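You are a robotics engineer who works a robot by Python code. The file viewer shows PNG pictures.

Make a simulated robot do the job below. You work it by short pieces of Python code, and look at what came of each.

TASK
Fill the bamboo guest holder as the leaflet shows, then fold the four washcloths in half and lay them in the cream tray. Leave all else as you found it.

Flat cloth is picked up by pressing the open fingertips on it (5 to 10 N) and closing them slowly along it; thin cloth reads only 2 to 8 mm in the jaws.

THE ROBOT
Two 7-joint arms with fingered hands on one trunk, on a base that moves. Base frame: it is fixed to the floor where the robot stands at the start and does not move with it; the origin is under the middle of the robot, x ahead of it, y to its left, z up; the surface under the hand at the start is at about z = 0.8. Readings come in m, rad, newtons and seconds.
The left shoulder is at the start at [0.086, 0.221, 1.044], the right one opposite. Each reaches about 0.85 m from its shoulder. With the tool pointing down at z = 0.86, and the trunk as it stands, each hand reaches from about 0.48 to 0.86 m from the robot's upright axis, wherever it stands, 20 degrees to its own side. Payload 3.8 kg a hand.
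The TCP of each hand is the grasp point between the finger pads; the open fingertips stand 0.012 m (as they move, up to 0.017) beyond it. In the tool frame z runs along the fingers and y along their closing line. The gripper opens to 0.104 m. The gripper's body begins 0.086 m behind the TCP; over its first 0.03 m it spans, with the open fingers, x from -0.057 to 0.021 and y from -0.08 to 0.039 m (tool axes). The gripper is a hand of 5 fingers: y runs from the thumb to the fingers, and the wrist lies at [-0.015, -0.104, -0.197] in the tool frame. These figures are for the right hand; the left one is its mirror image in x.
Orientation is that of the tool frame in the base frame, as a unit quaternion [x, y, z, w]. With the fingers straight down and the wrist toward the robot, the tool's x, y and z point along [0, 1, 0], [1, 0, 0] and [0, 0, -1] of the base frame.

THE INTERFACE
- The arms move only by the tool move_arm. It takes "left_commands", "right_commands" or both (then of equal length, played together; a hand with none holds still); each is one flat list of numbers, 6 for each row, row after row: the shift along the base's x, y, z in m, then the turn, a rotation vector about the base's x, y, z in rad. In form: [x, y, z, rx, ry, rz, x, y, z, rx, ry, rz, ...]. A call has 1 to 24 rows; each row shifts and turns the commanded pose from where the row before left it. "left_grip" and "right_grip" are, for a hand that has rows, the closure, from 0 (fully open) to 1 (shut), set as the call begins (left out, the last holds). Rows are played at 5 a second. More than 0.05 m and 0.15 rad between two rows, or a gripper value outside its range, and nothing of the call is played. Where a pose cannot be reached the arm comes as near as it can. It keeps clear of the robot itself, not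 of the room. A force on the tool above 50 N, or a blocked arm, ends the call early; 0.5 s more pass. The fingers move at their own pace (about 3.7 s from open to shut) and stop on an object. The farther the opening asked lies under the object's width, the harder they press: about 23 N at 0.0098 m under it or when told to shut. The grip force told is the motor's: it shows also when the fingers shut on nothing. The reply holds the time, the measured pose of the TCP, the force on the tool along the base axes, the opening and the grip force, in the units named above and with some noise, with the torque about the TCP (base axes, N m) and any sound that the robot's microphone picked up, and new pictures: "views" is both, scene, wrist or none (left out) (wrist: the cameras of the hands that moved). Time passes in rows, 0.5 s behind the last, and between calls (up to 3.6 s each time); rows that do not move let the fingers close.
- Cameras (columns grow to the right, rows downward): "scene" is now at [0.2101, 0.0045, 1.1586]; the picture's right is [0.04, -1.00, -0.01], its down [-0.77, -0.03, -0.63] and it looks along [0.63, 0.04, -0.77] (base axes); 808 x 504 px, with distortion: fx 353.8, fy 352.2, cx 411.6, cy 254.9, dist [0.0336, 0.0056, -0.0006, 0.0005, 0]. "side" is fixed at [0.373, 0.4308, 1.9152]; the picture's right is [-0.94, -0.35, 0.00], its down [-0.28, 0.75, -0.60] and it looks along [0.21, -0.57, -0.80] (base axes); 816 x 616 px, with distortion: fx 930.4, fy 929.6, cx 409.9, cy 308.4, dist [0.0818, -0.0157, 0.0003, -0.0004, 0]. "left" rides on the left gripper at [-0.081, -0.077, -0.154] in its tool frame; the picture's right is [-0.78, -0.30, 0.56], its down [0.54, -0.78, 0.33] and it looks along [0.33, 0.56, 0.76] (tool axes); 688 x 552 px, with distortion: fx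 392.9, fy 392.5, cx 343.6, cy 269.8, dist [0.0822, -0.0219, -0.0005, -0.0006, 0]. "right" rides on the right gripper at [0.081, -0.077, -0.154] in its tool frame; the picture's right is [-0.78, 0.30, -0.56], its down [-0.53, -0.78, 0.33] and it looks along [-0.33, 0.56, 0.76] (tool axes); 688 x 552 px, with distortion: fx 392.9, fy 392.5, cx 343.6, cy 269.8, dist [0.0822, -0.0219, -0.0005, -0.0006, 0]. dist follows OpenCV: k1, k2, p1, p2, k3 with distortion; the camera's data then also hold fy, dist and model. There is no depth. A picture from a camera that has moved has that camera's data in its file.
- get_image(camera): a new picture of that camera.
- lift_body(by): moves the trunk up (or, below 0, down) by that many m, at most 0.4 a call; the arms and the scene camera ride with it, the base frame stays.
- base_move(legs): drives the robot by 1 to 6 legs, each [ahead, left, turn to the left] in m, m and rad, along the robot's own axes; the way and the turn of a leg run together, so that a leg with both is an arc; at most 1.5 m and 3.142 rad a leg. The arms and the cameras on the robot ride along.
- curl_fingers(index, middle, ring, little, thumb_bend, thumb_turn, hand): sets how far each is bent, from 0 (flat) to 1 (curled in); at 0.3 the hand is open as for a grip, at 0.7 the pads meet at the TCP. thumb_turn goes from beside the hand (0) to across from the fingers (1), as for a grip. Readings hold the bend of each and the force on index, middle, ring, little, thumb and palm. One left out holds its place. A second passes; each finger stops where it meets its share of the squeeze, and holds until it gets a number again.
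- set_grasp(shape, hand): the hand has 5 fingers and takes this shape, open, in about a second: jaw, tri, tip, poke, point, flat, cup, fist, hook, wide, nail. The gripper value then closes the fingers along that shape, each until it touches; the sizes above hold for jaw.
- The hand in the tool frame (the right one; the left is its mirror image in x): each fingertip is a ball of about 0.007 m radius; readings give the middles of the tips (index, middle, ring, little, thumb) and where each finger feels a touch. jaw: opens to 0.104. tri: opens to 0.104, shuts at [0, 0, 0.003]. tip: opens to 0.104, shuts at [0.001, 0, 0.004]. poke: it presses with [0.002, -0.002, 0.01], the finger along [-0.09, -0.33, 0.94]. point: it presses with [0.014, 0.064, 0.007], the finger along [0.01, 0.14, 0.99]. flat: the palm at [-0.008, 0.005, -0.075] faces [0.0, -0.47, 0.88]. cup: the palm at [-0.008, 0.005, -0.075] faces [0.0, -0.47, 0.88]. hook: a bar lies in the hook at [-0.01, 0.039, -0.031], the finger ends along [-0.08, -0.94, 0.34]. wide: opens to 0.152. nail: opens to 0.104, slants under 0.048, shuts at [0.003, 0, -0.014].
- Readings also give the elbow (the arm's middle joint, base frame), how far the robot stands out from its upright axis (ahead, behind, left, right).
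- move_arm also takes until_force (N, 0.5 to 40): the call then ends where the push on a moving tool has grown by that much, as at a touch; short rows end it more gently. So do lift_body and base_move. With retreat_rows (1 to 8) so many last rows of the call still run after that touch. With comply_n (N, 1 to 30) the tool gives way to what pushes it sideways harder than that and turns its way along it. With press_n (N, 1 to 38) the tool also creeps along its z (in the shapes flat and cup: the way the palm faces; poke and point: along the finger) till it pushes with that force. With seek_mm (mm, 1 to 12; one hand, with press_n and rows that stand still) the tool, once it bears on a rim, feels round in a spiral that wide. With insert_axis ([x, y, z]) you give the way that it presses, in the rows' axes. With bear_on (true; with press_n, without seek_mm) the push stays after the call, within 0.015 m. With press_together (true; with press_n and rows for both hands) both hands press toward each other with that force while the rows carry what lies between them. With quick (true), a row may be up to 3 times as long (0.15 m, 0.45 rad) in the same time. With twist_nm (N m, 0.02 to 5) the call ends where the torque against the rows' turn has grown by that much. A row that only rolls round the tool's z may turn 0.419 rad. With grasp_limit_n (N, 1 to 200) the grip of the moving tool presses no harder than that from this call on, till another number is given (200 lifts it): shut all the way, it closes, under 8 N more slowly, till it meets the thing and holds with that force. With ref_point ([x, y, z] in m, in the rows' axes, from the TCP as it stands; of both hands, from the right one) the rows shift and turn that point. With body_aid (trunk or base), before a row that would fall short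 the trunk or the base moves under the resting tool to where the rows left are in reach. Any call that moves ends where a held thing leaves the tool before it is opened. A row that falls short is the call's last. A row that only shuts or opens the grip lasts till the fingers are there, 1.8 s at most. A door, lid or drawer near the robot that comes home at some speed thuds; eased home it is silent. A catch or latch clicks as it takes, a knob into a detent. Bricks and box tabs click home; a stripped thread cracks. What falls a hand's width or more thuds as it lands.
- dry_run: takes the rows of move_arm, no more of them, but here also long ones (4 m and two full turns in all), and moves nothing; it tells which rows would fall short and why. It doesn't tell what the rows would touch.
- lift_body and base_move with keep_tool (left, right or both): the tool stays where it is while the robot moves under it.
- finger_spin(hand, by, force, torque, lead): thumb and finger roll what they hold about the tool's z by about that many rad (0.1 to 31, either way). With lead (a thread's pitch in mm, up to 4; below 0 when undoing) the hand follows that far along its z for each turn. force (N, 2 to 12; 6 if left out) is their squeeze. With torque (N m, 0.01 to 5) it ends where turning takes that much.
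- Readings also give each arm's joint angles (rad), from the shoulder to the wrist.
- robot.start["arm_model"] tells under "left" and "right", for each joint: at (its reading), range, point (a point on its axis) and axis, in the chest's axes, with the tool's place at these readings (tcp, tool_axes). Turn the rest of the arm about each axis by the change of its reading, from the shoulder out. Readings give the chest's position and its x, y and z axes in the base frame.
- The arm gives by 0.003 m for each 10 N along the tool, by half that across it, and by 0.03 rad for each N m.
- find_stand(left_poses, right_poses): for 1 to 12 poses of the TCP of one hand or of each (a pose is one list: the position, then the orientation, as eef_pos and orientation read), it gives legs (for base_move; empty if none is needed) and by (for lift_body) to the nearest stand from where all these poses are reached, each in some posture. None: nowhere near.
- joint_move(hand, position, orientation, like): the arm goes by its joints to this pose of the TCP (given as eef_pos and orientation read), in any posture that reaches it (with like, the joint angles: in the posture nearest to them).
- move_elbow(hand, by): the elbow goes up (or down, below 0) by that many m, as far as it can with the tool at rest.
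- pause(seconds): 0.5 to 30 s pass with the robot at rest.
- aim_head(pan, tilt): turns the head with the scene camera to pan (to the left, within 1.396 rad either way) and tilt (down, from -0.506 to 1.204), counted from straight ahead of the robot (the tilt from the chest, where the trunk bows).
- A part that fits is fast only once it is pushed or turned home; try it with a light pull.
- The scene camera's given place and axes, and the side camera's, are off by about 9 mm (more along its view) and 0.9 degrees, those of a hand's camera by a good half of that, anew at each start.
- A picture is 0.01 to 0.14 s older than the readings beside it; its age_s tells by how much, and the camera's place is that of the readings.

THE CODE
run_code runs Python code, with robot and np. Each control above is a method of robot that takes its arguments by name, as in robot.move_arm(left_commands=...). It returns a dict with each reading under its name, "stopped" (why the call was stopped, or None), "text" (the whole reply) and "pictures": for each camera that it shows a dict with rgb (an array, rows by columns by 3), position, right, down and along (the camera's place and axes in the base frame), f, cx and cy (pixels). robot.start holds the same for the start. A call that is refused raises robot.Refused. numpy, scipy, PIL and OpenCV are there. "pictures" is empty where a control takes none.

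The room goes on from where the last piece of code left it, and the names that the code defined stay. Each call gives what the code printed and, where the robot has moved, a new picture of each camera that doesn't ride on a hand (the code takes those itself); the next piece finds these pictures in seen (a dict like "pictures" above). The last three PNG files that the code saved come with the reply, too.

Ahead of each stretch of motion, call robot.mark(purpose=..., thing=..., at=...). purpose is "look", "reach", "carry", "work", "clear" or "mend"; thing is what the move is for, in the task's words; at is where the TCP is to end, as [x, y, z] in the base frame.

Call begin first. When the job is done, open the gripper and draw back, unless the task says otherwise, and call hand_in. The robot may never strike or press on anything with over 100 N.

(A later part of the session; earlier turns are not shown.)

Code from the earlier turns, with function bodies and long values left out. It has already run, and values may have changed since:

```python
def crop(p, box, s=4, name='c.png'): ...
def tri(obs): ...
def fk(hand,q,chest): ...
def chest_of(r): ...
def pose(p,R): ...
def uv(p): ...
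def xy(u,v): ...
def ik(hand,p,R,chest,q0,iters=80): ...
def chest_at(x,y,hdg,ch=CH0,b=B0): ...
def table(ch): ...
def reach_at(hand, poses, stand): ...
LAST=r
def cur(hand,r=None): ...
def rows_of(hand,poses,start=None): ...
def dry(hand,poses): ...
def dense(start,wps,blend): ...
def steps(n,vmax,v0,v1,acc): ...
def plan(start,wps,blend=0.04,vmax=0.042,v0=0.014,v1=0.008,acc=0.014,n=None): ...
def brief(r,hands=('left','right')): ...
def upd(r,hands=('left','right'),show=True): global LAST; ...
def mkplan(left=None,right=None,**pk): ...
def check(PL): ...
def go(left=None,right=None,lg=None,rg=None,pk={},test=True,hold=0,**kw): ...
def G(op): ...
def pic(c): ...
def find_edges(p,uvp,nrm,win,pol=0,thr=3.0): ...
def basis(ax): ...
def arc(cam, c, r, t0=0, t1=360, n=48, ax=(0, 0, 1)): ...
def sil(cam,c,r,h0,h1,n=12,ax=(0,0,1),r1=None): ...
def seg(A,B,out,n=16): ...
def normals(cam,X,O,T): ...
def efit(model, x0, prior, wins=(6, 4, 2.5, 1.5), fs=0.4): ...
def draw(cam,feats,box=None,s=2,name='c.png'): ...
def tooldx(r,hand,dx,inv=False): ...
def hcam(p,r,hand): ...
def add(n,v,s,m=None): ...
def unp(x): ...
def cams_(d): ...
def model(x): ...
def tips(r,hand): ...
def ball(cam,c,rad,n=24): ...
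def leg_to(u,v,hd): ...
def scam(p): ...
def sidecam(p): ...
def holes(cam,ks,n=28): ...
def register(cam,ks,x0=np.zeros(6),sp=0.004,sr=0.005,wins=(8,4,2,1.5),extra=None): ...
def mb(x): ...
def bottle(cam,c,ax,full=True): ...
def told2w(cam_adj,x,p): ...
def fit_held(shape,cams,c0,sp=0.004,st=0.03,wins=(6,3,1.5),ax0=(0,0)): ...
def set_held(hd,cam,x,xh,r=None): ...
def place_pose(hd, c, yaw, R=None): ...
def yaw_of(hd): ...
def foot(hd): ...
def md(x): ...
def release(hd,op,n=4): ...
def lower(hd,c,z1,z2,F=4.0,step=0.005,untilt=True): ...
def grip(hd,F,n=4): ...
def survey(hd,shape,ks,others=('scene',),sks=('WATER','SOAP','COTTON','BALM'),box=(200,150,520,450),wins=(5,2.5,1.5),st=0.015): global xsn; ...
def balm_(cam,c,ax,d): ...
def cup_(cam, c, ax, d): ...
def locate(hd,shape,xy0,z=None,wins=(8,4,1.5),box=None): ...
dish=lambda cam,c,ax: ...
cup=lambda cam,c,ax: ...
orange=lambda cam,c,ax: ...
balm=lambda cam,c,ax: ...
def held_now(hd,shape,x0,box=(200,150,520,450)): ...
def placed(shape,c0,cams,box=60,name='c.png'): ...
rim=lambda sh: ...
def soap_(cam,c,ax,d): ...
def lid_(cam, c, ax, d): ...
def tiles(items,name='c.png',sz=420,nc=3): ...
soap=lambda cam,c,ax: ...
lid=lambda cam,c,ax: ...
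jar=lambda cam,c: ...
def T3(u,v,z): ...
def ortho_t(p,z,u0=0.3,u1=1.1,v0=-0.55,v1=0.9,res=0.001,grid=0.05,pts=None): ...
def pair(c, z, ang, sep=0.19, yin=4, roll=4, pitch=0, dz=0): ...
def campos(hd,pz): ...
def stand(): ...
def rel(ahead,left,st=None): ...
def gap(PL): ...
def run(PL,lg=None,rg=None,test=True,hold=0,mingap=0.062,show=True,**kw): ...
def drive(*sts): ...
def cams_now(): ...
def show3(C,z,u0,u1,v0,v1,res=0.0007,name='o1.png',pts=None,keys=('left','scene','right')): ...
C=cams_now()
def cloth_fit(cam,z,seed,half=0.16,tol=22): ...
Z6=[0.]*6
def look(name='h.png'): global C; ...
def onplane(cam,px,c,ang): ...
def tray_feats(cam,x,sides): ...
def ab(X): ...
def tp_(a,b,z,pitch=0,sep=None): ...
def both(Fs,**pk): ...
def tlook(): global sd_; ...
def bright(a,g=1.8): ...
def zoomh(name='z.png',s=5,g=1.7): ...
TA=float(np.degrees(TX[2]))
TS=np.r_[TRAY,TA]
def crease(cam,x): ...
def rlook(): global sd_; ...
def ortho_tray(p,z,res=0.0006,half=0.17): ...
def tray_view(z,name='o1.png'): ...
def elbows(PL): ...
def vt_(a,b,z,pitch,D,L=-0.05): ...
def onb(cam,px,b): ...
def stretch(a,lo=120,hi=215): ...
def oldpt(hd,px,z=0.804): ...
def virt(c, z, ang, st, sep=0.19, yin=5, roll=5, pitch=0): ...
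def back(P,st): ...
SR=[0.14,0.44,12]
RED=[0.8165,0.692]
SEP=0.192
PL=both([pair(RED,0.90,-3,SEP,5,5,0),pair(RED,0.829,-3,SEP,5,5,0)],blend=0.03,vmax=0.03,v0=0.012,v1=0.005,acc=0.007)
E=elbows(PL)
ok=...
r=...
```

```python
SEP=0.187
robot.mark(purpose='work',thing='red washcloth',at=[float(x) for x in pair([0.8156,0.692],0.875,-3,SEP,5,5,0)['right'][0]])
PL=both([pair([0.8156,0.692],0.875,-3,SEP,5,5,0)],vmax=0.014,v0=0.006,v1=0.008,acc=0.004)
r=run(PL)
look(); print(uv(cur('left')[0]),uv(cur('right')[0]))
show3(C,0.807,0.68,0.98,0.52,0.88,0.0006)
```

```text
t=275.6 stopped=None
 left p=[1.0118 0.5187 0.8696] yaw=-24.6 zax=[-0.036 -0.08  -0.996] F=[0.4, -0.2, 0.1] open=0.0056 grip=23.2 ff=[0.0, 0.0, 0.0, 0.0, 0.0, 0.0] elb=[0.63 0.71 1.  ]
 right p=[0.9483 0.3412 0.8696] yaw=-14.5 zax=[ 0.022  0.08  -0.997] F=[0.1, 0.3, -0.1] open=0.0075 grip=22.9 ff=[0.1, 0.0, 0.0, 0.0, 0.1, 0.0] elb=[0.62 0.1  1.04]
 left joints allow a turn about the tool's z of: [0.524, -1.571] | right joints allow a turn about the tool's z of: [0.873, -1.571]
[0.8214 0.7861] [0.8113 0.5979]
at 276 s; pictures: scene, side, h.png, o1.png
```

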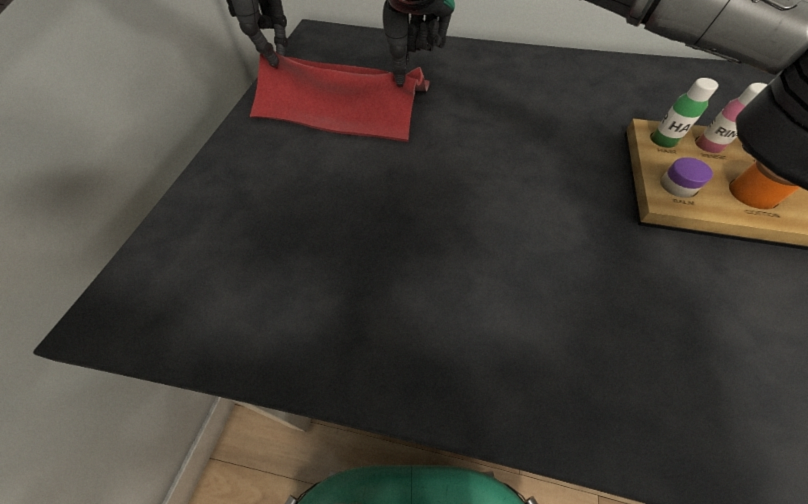

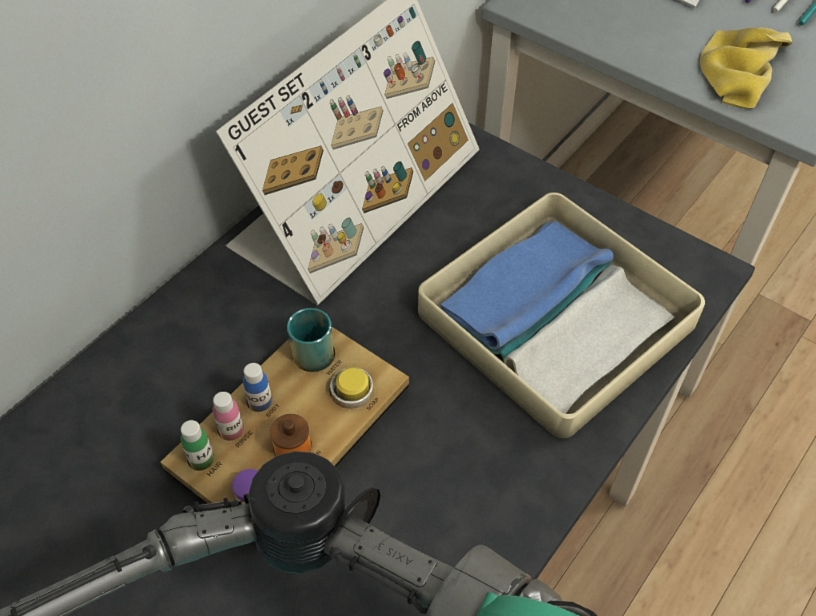

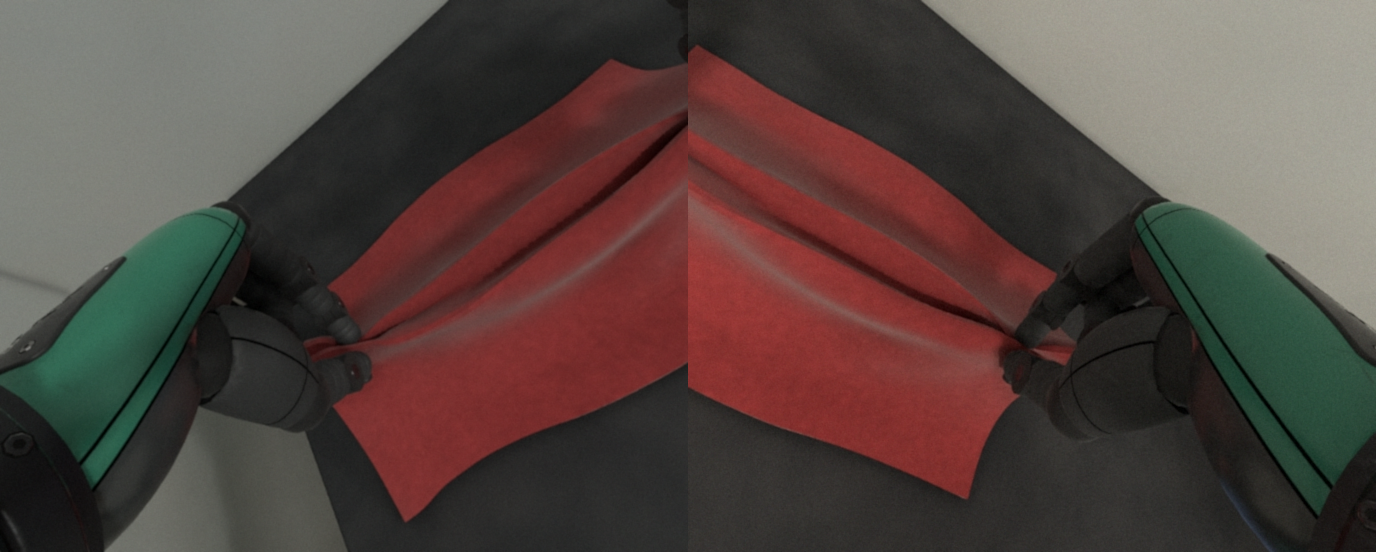

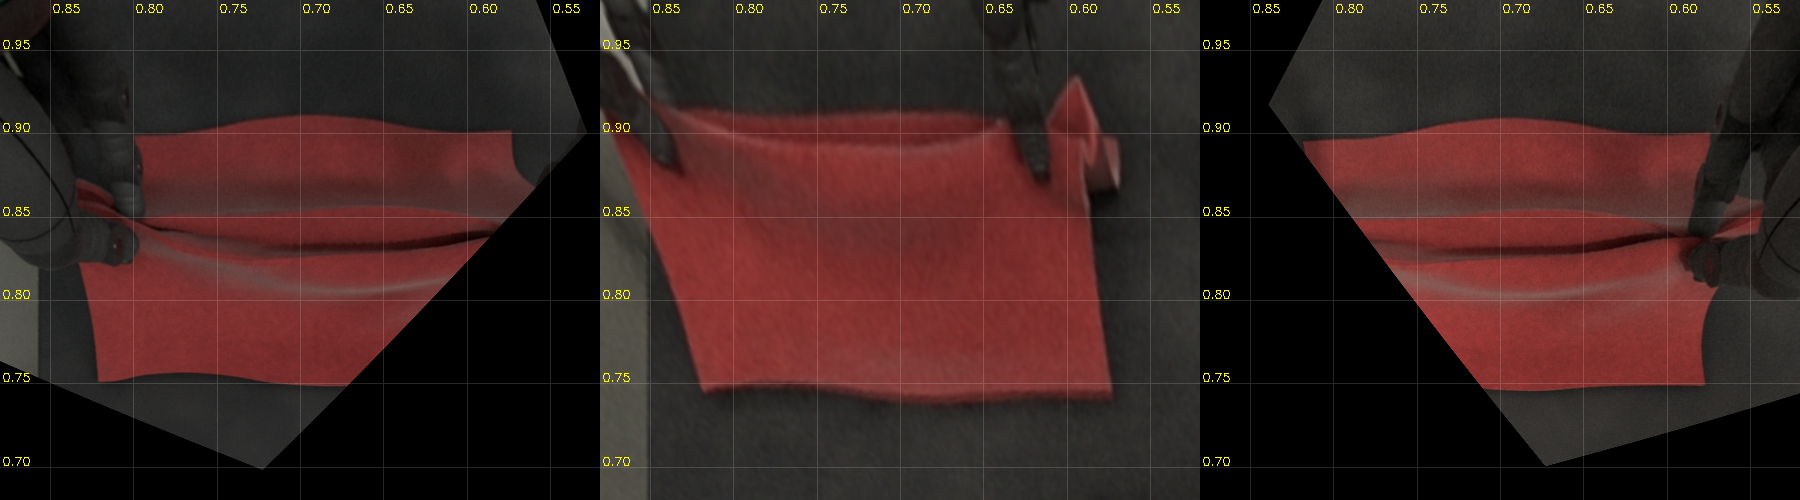

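```python
F=vt_(-0.168,0,1.005,0,0.62,-0.05)
robot.mark(purpose='work',thing='red washcloth',at=[float(x) for x in F['right'][0]])
PL=both([pair([0.8156,0.692],0.985,-3,SEP,5,5,0),F],blend=0.045,vmax=0.03,v0=0.01,v1=0.008,acc=0.006)
E=elbows(PL); print(E['left'][:,1].max(),E['right'][:,2].min(),len(PL['left']),gap(PL))
assert E['left'][:,1].max()<0.92
r=run(PL,mingap=0.06)
look(); sd_=sidecam(pic('side')); print(uv(r['left_elbow']))
```

```text
0.898732510444405 1.0394397221349705 19 0.0605012889957946
t=279.9 stopped=None
 left p=[0.7157 0.3858 1.0049] yaw=-9.8 zax=[-0.018 -0.083 -0.996] F=[0.7, -0.7, 0.1] open=0.0025 grip=22.6 ff=[0.0, 0.1, 0.1, 0.0, 0.0, 0.1] elb=[0.62 0.73 1.06]
 right p=[0.6997 0.1984 1.0048] yaw=-0.1 zax=[-0.01   0.092 -0.996] F=[-0.1, 0.2, 0.3] open=0.0073 grip=22.8 ff=[0.0, 0.0, 0.0, 0.1, 0.1, 0.0] elb=[ 0.46 -0.11  1.07]
 left joints allow a turn about the tool's z of: [3.84, -2.443] | right joints allow a turn about the tool's z of: [2.443, -3.665]
[0.3864 0.8811]
at 282 s; pictures: scene, side, h.png
```

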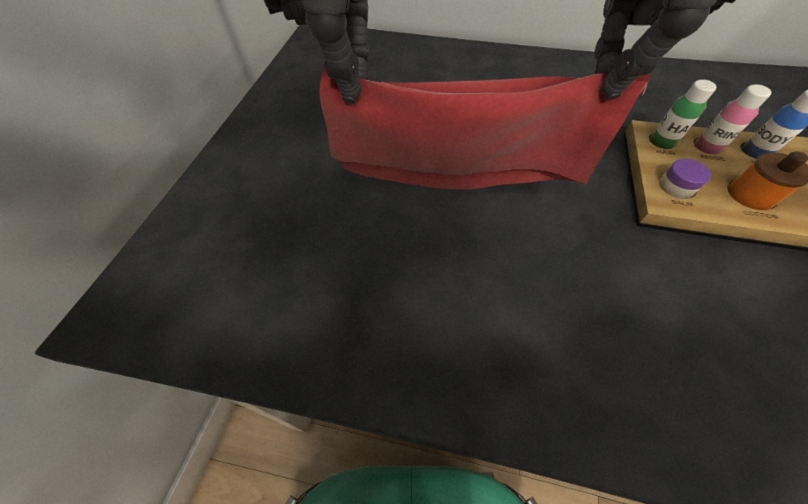

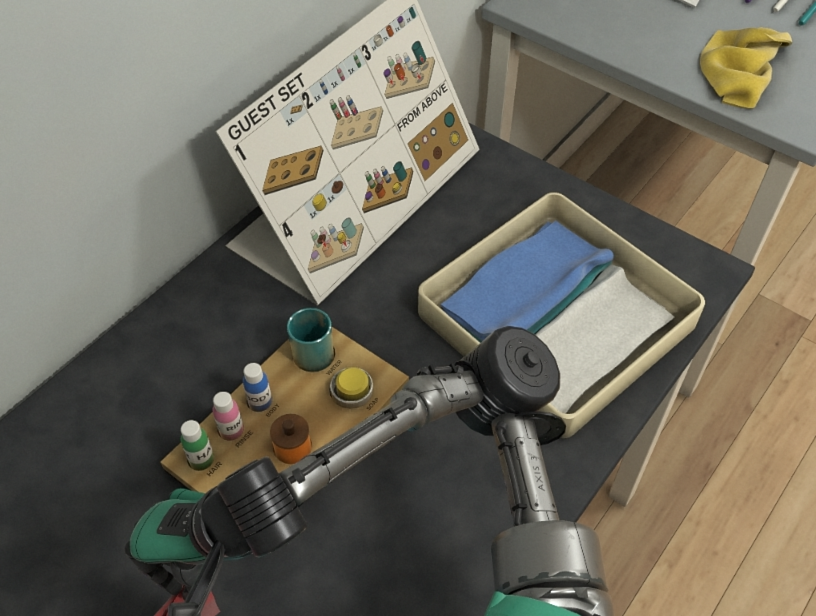

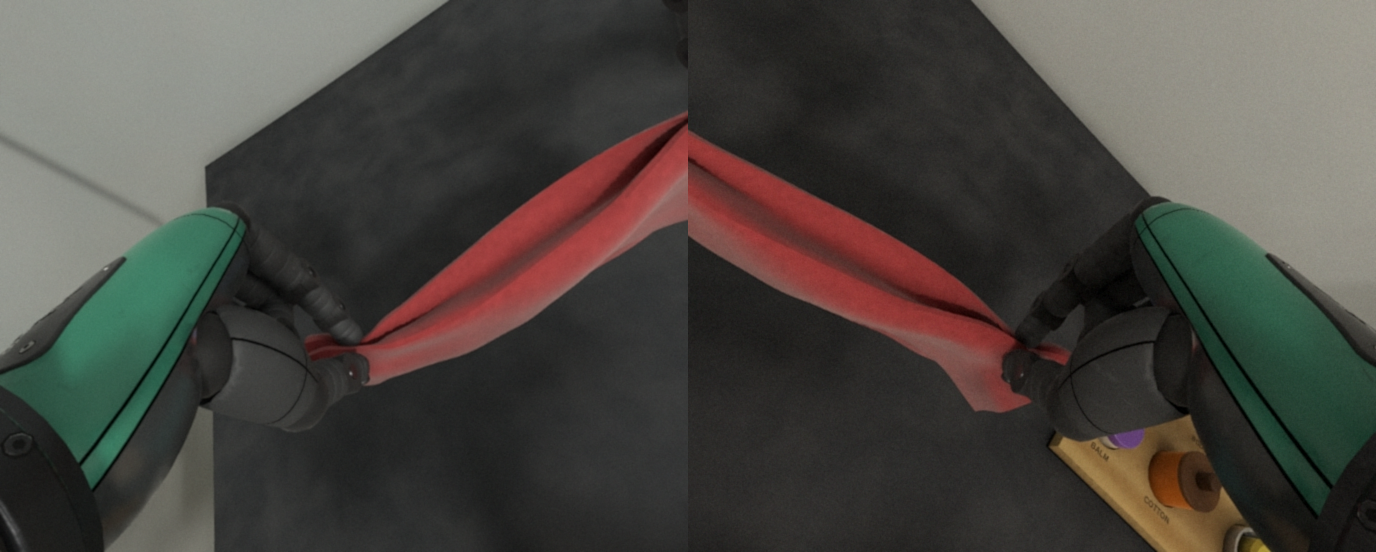

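```python
st=stand(); cc=(uv(cur('left')[0])+uv(cur('right')[0]))/2; print(cc)
for px in [(331,155),(586,182),(450,173),(450,189),(320,75),(650,78)]: print(px,onplane(C['scene'],np.array(px,float),cc,st[2]))
crop(C['scene'],(300,50,670,210),4,'z.png')
SN=np.r_[rel(-0.62,0.05,TS),TA]
robot.mark(purpose='carry',thing='red washcloth',at=[float(x) for x in tp_(-0.168,0,1.005)['right'][0]])
r=drive(SN)
tlook(); tray_view(0.857)
```

```text
[0.5948 0.4821]
(331, 155) [0.569  0.6058 0.9252]
(586, 182) [0.6195 0.3636 0.8909]
(450, 173) [0.5917 0.4966 0.9034]
(450, 189) [0.5921 0.4946 0.8812]
(320, 75) [0.5703 0.5994 1.0002]
(650, 78) [0.6198 0.3619 0.9966]
t=285.7 stopped=None
 left p=[ 0.3604 -0.2461  1.004 ] yaw=-31.1 zax=[-0.049 -0.071 -0.996] F=[0.2, 0.0, -0.2] open=0.0022 grip=23.0 ff=[0.1, 0.0, 0.0, 0.0, 0.0, 0.1] elb=[0.4  0.11 1.06]
 right p=[ 0.2771 -0.4144  1.0048] yaw=-21.4 zax=[ 0.03   0.083 -0.996] F=[0.3, 0.1, 0.0] open=0.0073 grip=22.3 ff=[0.1, 0.0, 0.1, 0.0, 0.0, 0.0] elb=[-0.05 -0.61  1.07]
stand [-0.0397 -0.1002 -9.5842] [0.5, 0.34, 0.45, 0.54]
hands [-0.1583  0.0999  1.004 ] [-0.1563 -0.0879  1.0048]
at 288 s; pictures: scene, side, c.png, c2.png, o1.png
```

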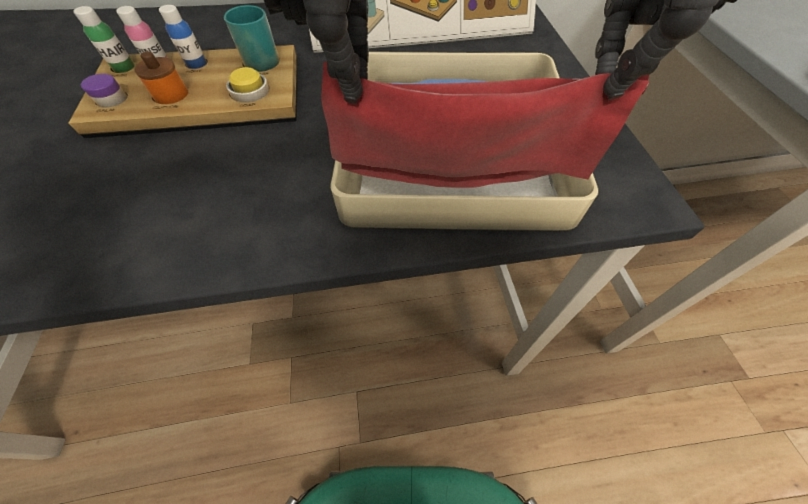

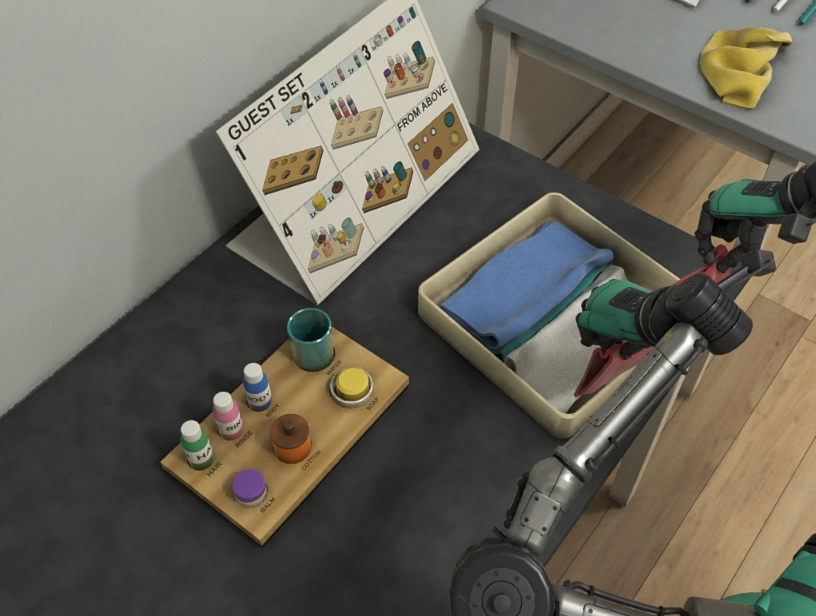

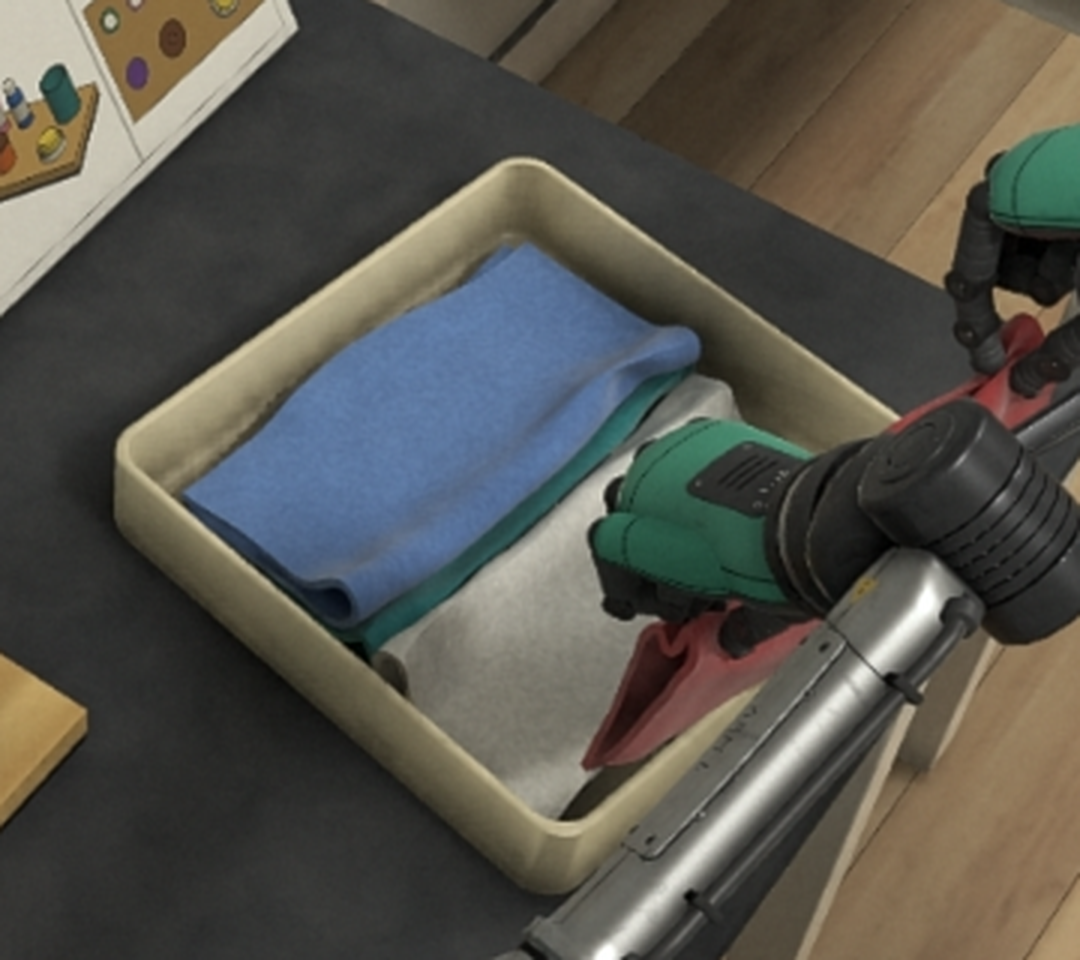

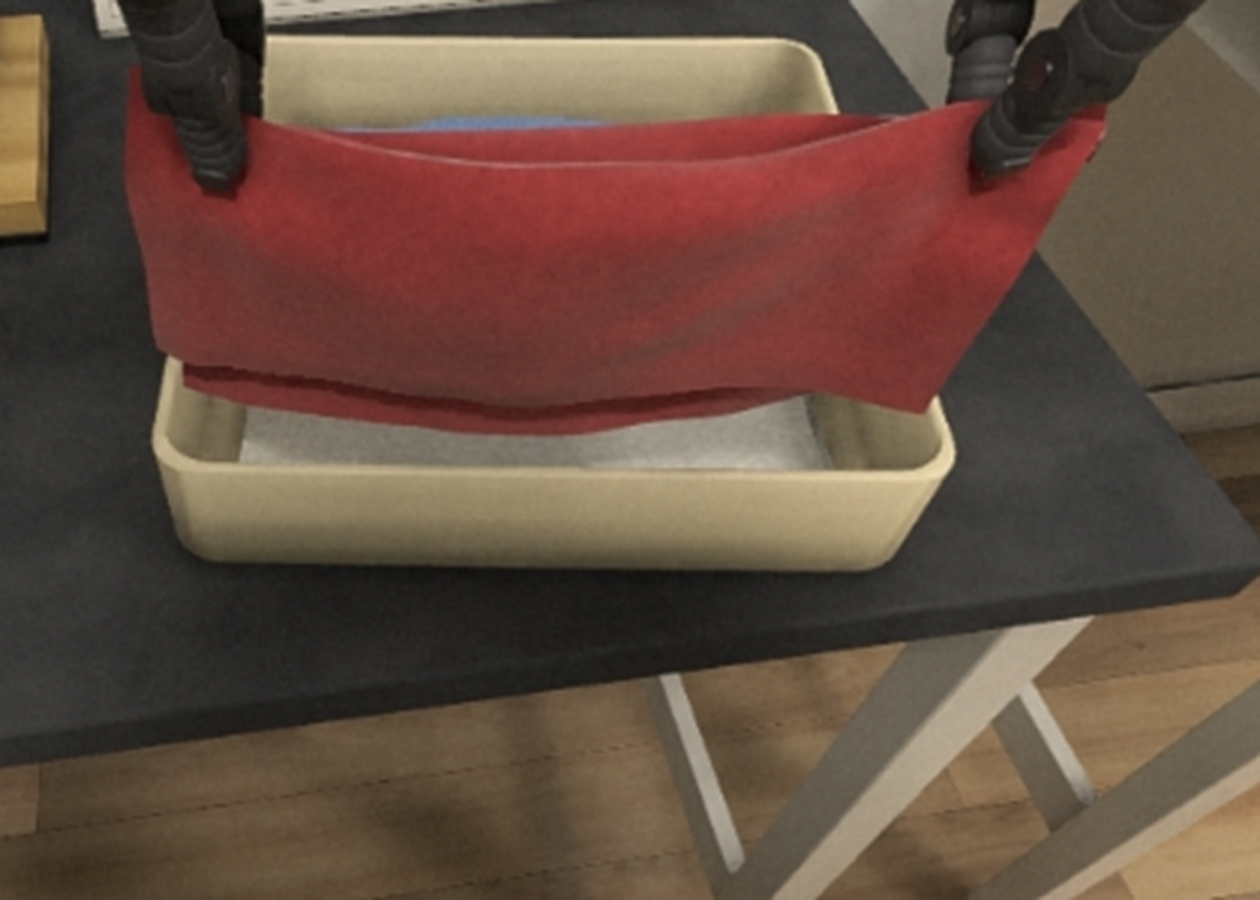

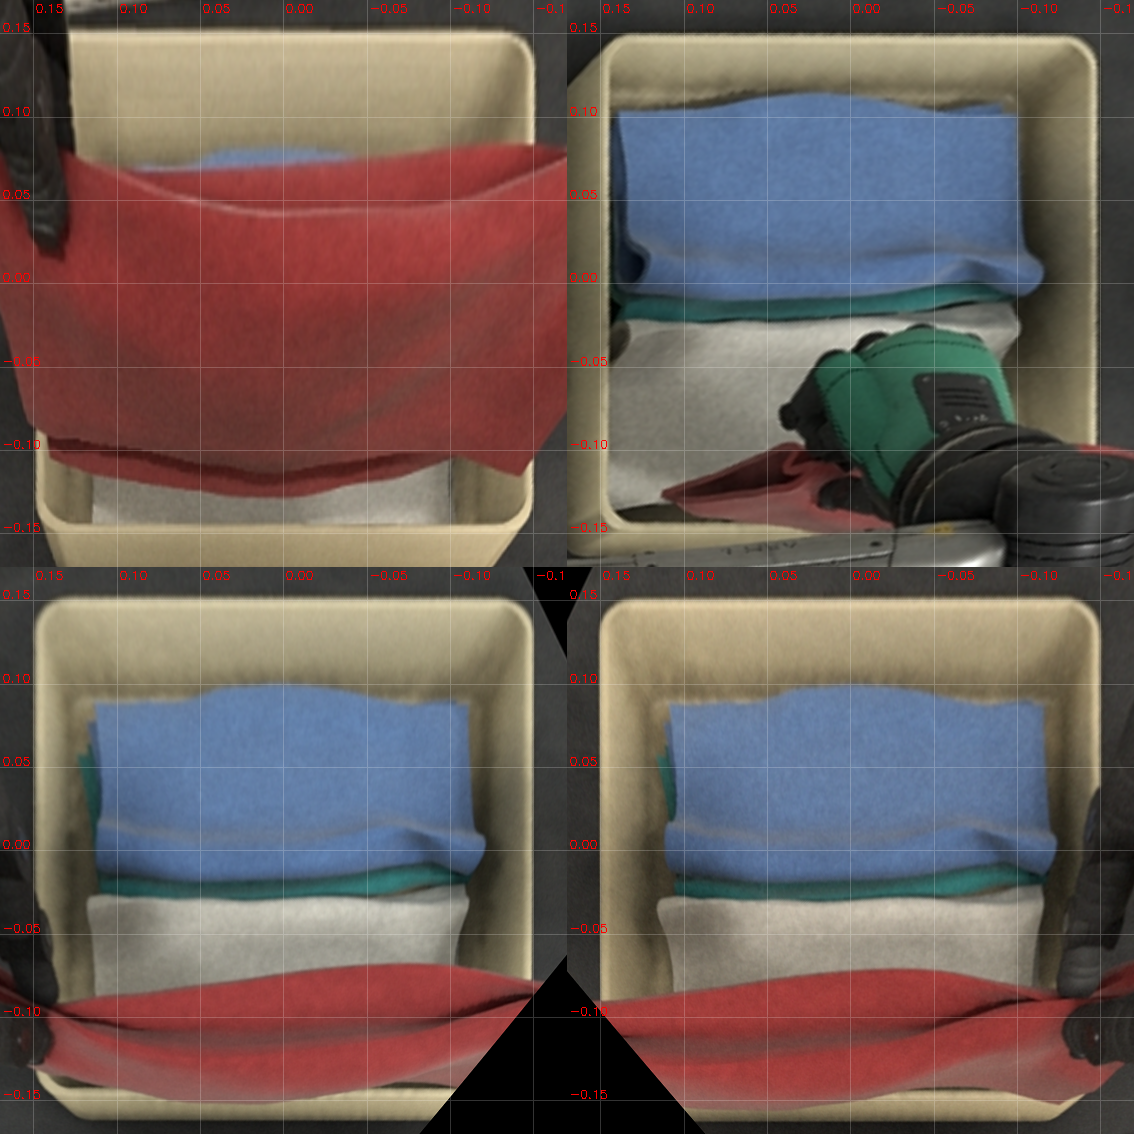

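```python
look()
for nm,obs in {'farL':[(C['scene'],np.array([341.3,168.7])),(sd_,np.array([574.7,395.7]))],
               'nearL':[(C['scene'],np.array([332.7,155.7])),(sd_,np.array([581.7,395.]))],
               'nearR':[(C['scene'],np.array([587.7,177.3])),(C['right'],np.array([975-688,410.]))]}.items():
    X,e=tri(obs); print(nm,ab(X),np.round(e,1))
b0=-0.004
for a0 in (-0.19,-0.2):
  for pe in (-24,-28):
    Fs=[tp_(a0,b0,1.0,-2),tp_(a0+0.006,b0,0.937,-7),tp_(-0.10,b0,0.898,pe*0.7),tp_(-0.04,b0,0.868,pe),tp_(-0.026,b0,0.852,pe)]
    PL=both(Fs,blend=[.02,.025,.03,.005],vmax=.022,v0=.008,v1=.008,acc=.005)
    print(a0,pe,len(PL['left']),gap(PL),check(PL)[:300])
```

```text
farL [-0.1367  0.1303  0.8871] [0.4 0.3]
nearL [-0.1475  0.1345  0.9113] [2.1 1.6]
nearR [-0.1715 -0.1056  0.912 ] [0.3 0.4]
-0.19 -24 17 0.06629189770741506 every row is in reach
-0.19 -28 18 0.06627708964480841 every row is in reach
-0.2 -24 18 0.06628339873295033 every row is in reach
-0.2 -28 19 0.06629075287836829 every row is in reach
at 288 s; pictures: scene, side, h.png
```

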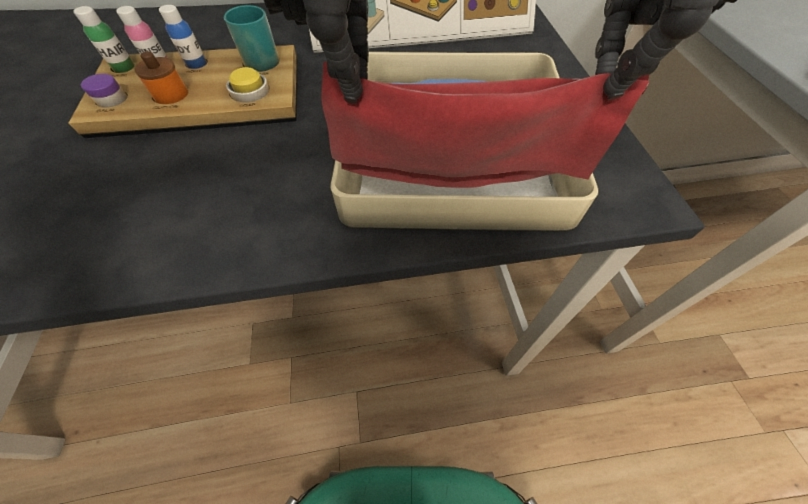

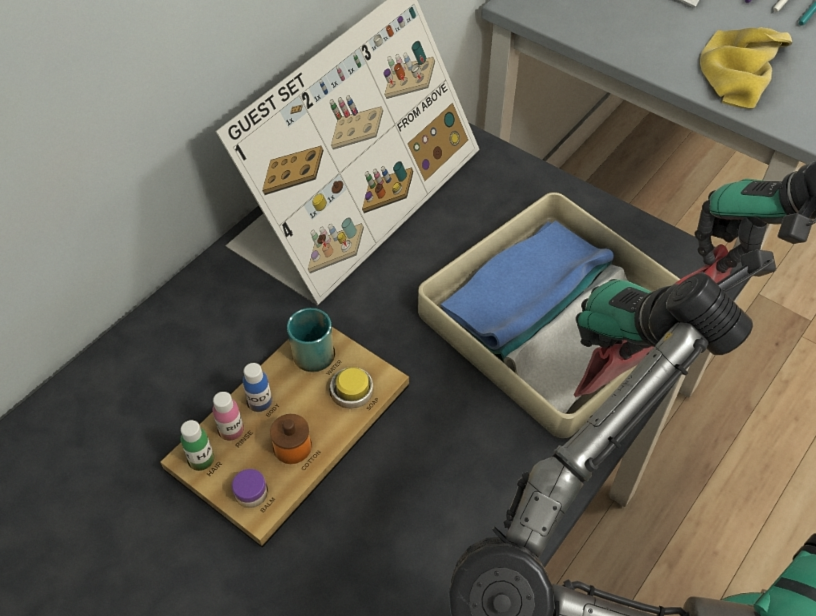

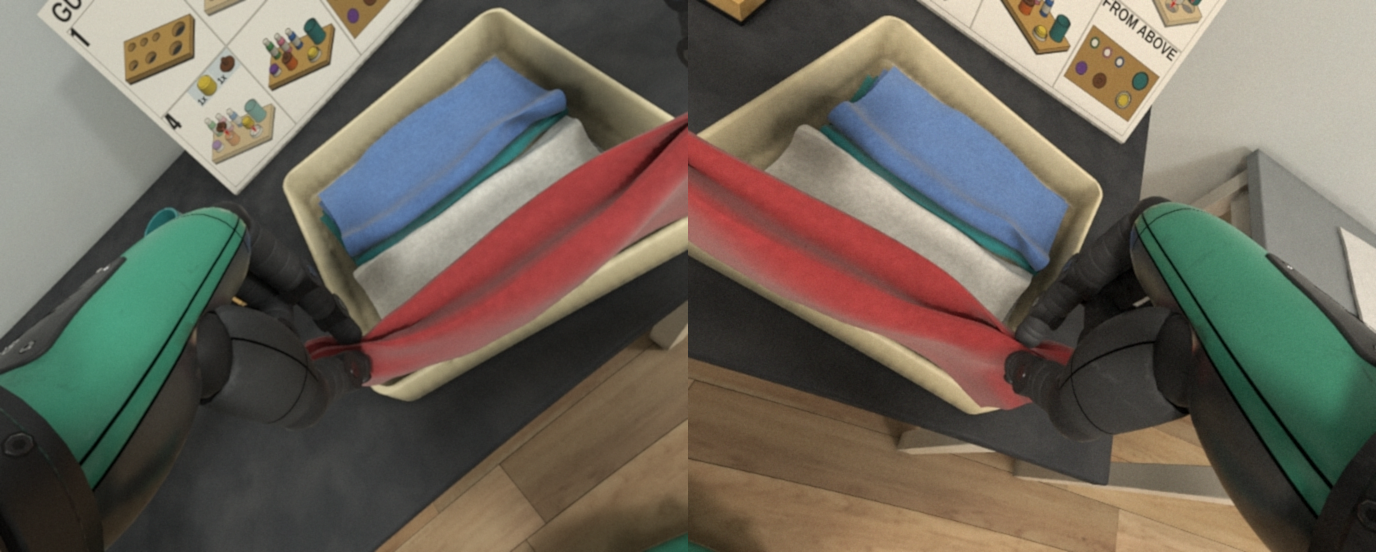

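```python
b0=-0.005
Fs=[tp_(-0.195,b0,1.0,-2),tp_(-0.186,b0,0.937,-5),tp_(-0.10,b0,0.898,-14),tp_(-0.038,b0,0.868,-20)]
PL=both(Fs,blend=[.02,.025,.03],vmax=.022,v0=.008,v1=.008,acc=.005)
robot.mark(purpose='carry',thing='red washcloth',at=[float(x) for x in tp_(-0.028,b0,0.853,-20)['right'][0]])
r=run(PL)
tlook(); tray_view(0.825); look(); crop(sd_,(480,230,720,440),5,'c.png')
```

```text
t=292.0 stopped=None
 left p=[ 0.4618 -0.3116  0.8688] yaw=-32.5 zax=[-0.348  0.084 -0.934] F=[0.1, -0.2, 0.1] open=0.0022 grip=22.7 ff=[0.1, 0.0, 0.0, 0.0, 0.1, 0.0] elb=[0.4  0.05 1.01]
 right p=[ 0.3763 -0.4782  0.868 ] yaw=-21.9 zax=[-0.27   0.237 -0.933] F=[-0.4, 1.5, 0.2] open=0.0037 grip=23.3 ff=[0.0, 0.1, 0.0, 0.1, 0.0, 0.1] elb=[ 0.02 -0.59  1.02]
 left joints allow a turn about the tool's z of: [1.92, -1.571] | right joints allow a turn about the tool's z of: [1.92, -1.92]
hands [-0.0383  0.0875  0.8688] [-0.0389 -0.0998  0.868 ]
at 292 s; pictures: scene, side, o1.png, h.png, c.png
```

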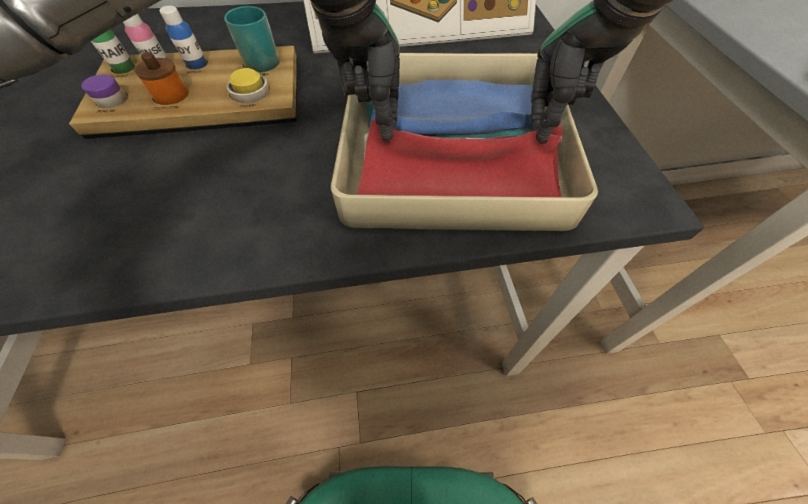

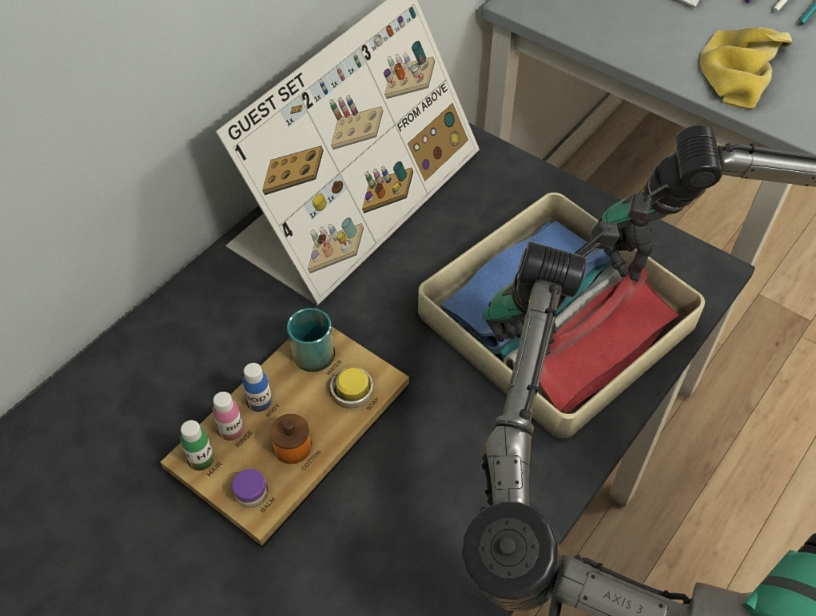

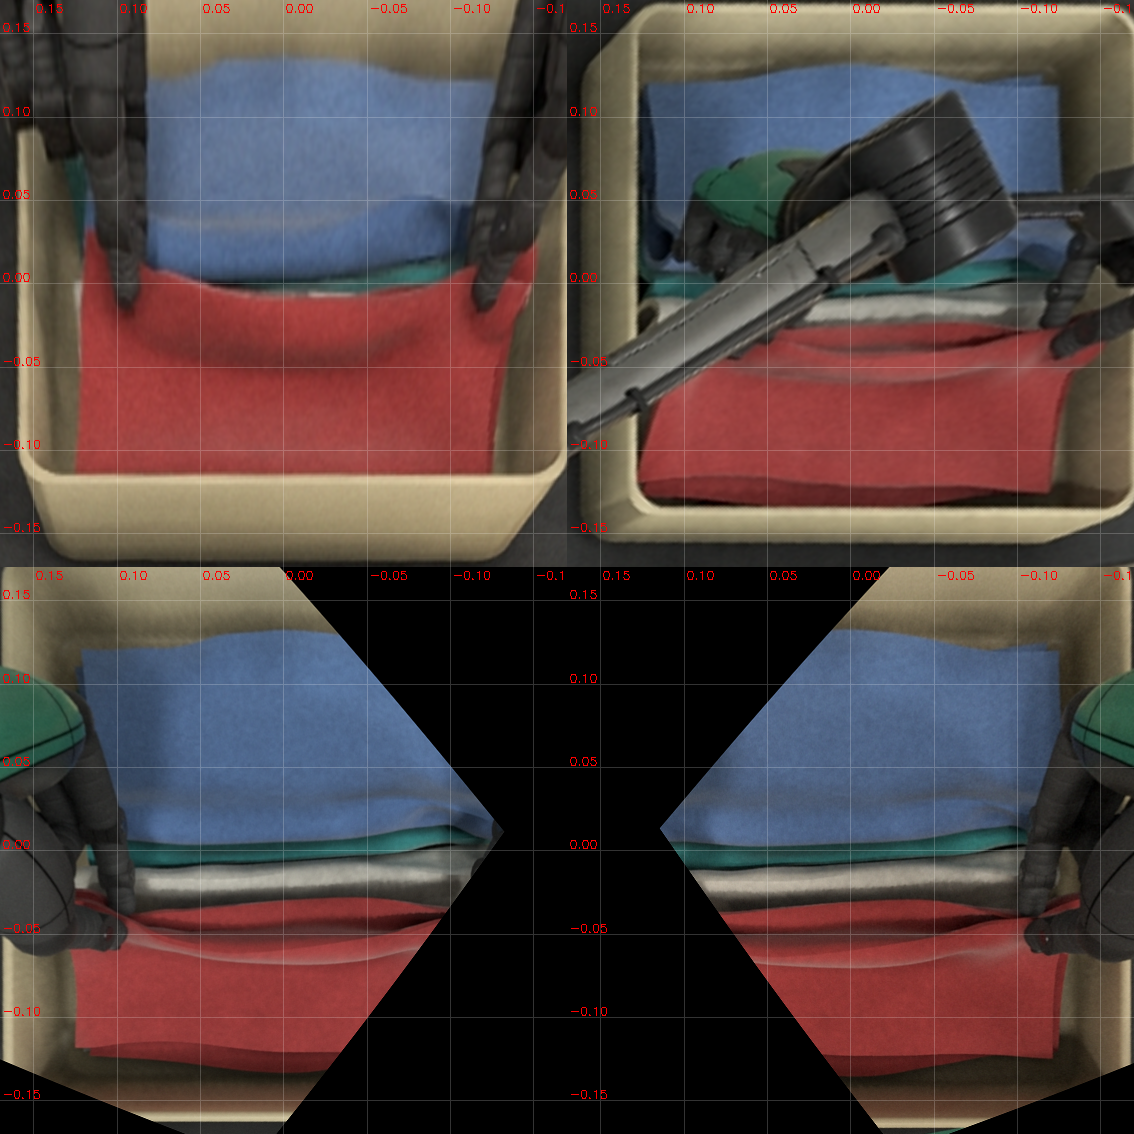

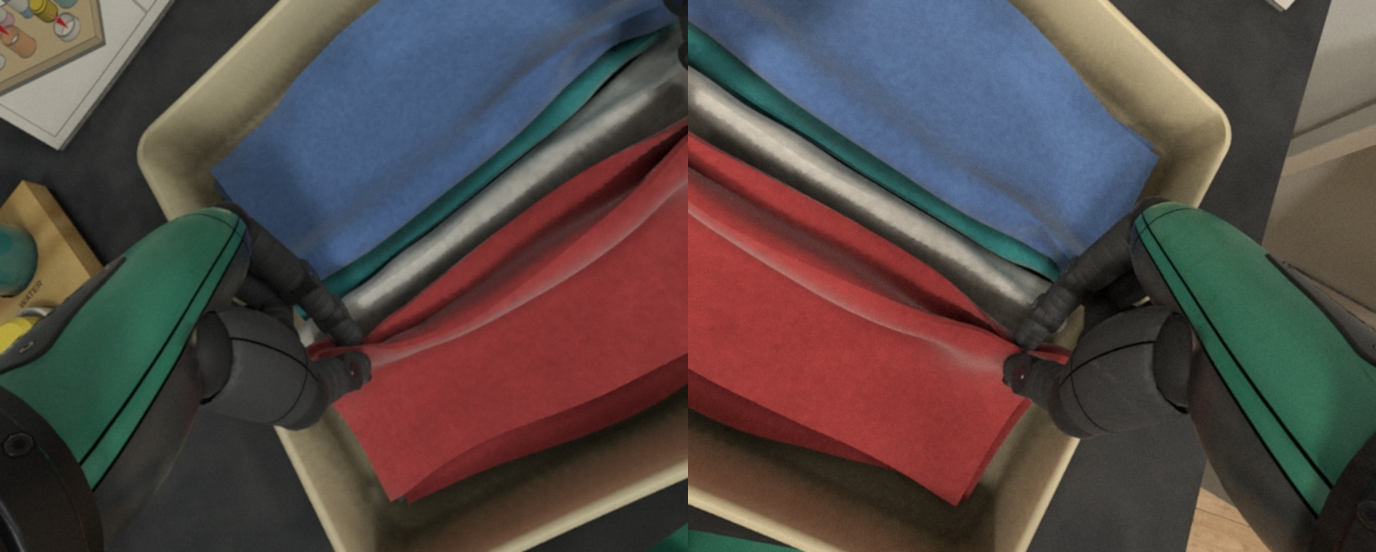

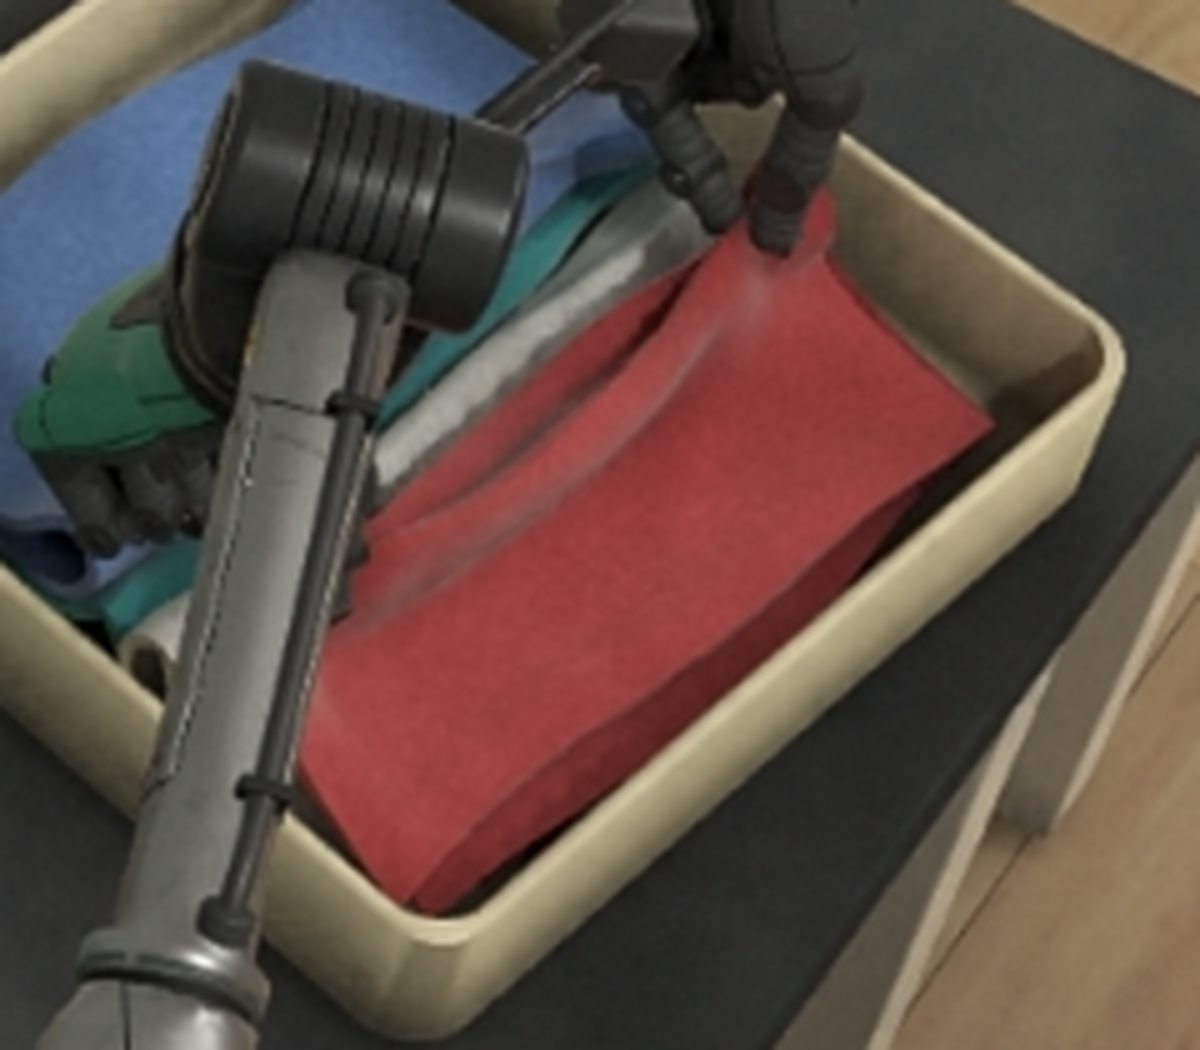

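```python
PL=both([tp_(-0.026,b0,0.852,-22)],vmax=.007,v0=.005,v1=.004,acc=.003)
r=run(PL,until_force=3.5)
if r['stopped'] is None:
    robot.mark(purpose='clear',thing='red washcloth',at=[float(x) for x in tp_(-0.012,b0,0.90,-12)['right'][0]])
    PL=both([tp_(-0.030,b0,0.861,-20)],vmax=.003,v0=.001,v1=.003,acc=.001,n=5)
    r=run(PL,lg=G(0.036),rg=G(0.036),until_force=4)
    PL=both([tp_(-0.012,b0,0.903,-12)],vmax=.014,v0=.006,v1=.008,acc=.004)
    r=run(PL)
tlook(); tray_view(0.83); look(); crop(sd_,(420,190,720,440),4,'c.png')
```

```text
t=293.5 stopped=None
 left p=[ 0.4729 -0.3167  0.8518] yaw=-32.2 zax=[-0.38  0.09 -0.92] F=[-0.1, -0.1, 0.4] open=0.0022 grip=23.5 ff=[0.1, 0.0, 0.0, 0.0, 0.1, 0.0] elb=[0.4  0.04 1.01]
 right p=[ 0.389  -0.4831  0.8521] yaw=-21.5 zax=[-0.299  0.249 -0.921] F=[-0.5, 1.7, 0.2] open=0.0037 grip=23.2 ff=[0.1, 0.0, 0.0, 0.0, 0.1, 0.0] elb=[ 0.04 -0.59  1.02]
 left joints allow a turn about the tool's z of: [1.745, -1.396] | right joints allow a turn about the tool's z of: [1.745, -1.745]
t=295.2 stopped=None
 left p=[ 0.4699 -0.3142  0.861 ] yaw=-32.0 zax=[-0.351  0.081 -0.933] F=[0.1, 0.2, -0.1] open=0.0369 grip=0.1 ff=[0.0, 0.1, 0.0, 0.0, 0.0, 0.0] elb=[0.4  0.05 1.01]
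 right p=[ 0.3848 -0.4816  0.8616] yaw=-21.4 zax=[-0.275  0.235 -0.932] F=[-0.2, 1.4, 0.2] open=0.0385 grip=0.0 ff=[0.1, 0.0, 0.0, 0.1, 0.1, 0.1] elb=[ 0.03 -0.59  1.02]
 left joints allow a turn about the tool's z of: [1.745, -1.571] | right joints allow a turn about the tool's z of: [1.92, -1.92]
t=297.1 stopped=None
 left p=[ 0.4857 -0.3225  0.9027] yaw=-32.2 zax=[-0.227  0.023 -0.974] F=[0.2, -0.1, 0.2] open=0.0369 grip=0.2 ff=[0.0, 0.0, 0.0, 0.0, 0.0, 0.0] elb=[0.4  0.05 1.03]
 right p=[ 0.401  -0.4891  0.9025] yaw=-22.3 zax=[-0.148  0.176 -0.973] F=[0.0, 0.8, 0.0] open=0.0385 grip=0.0 ff=[0.0, 0.0, 0.1, 0.0, 0.0, 0.1] elb=[ 0.02 -0.59  1.04]
 left joints allow a turn about the tool's z of: [1.92, -1.571] | right joints allow a turn about the tool's z of: [2.094, -1.92]
hands [-0.012   0.0886  0.9027] [-0.012  -0.0983  0.9025]
at 297 s; pictures: scene, side, o1.png, h.png, c.png
```

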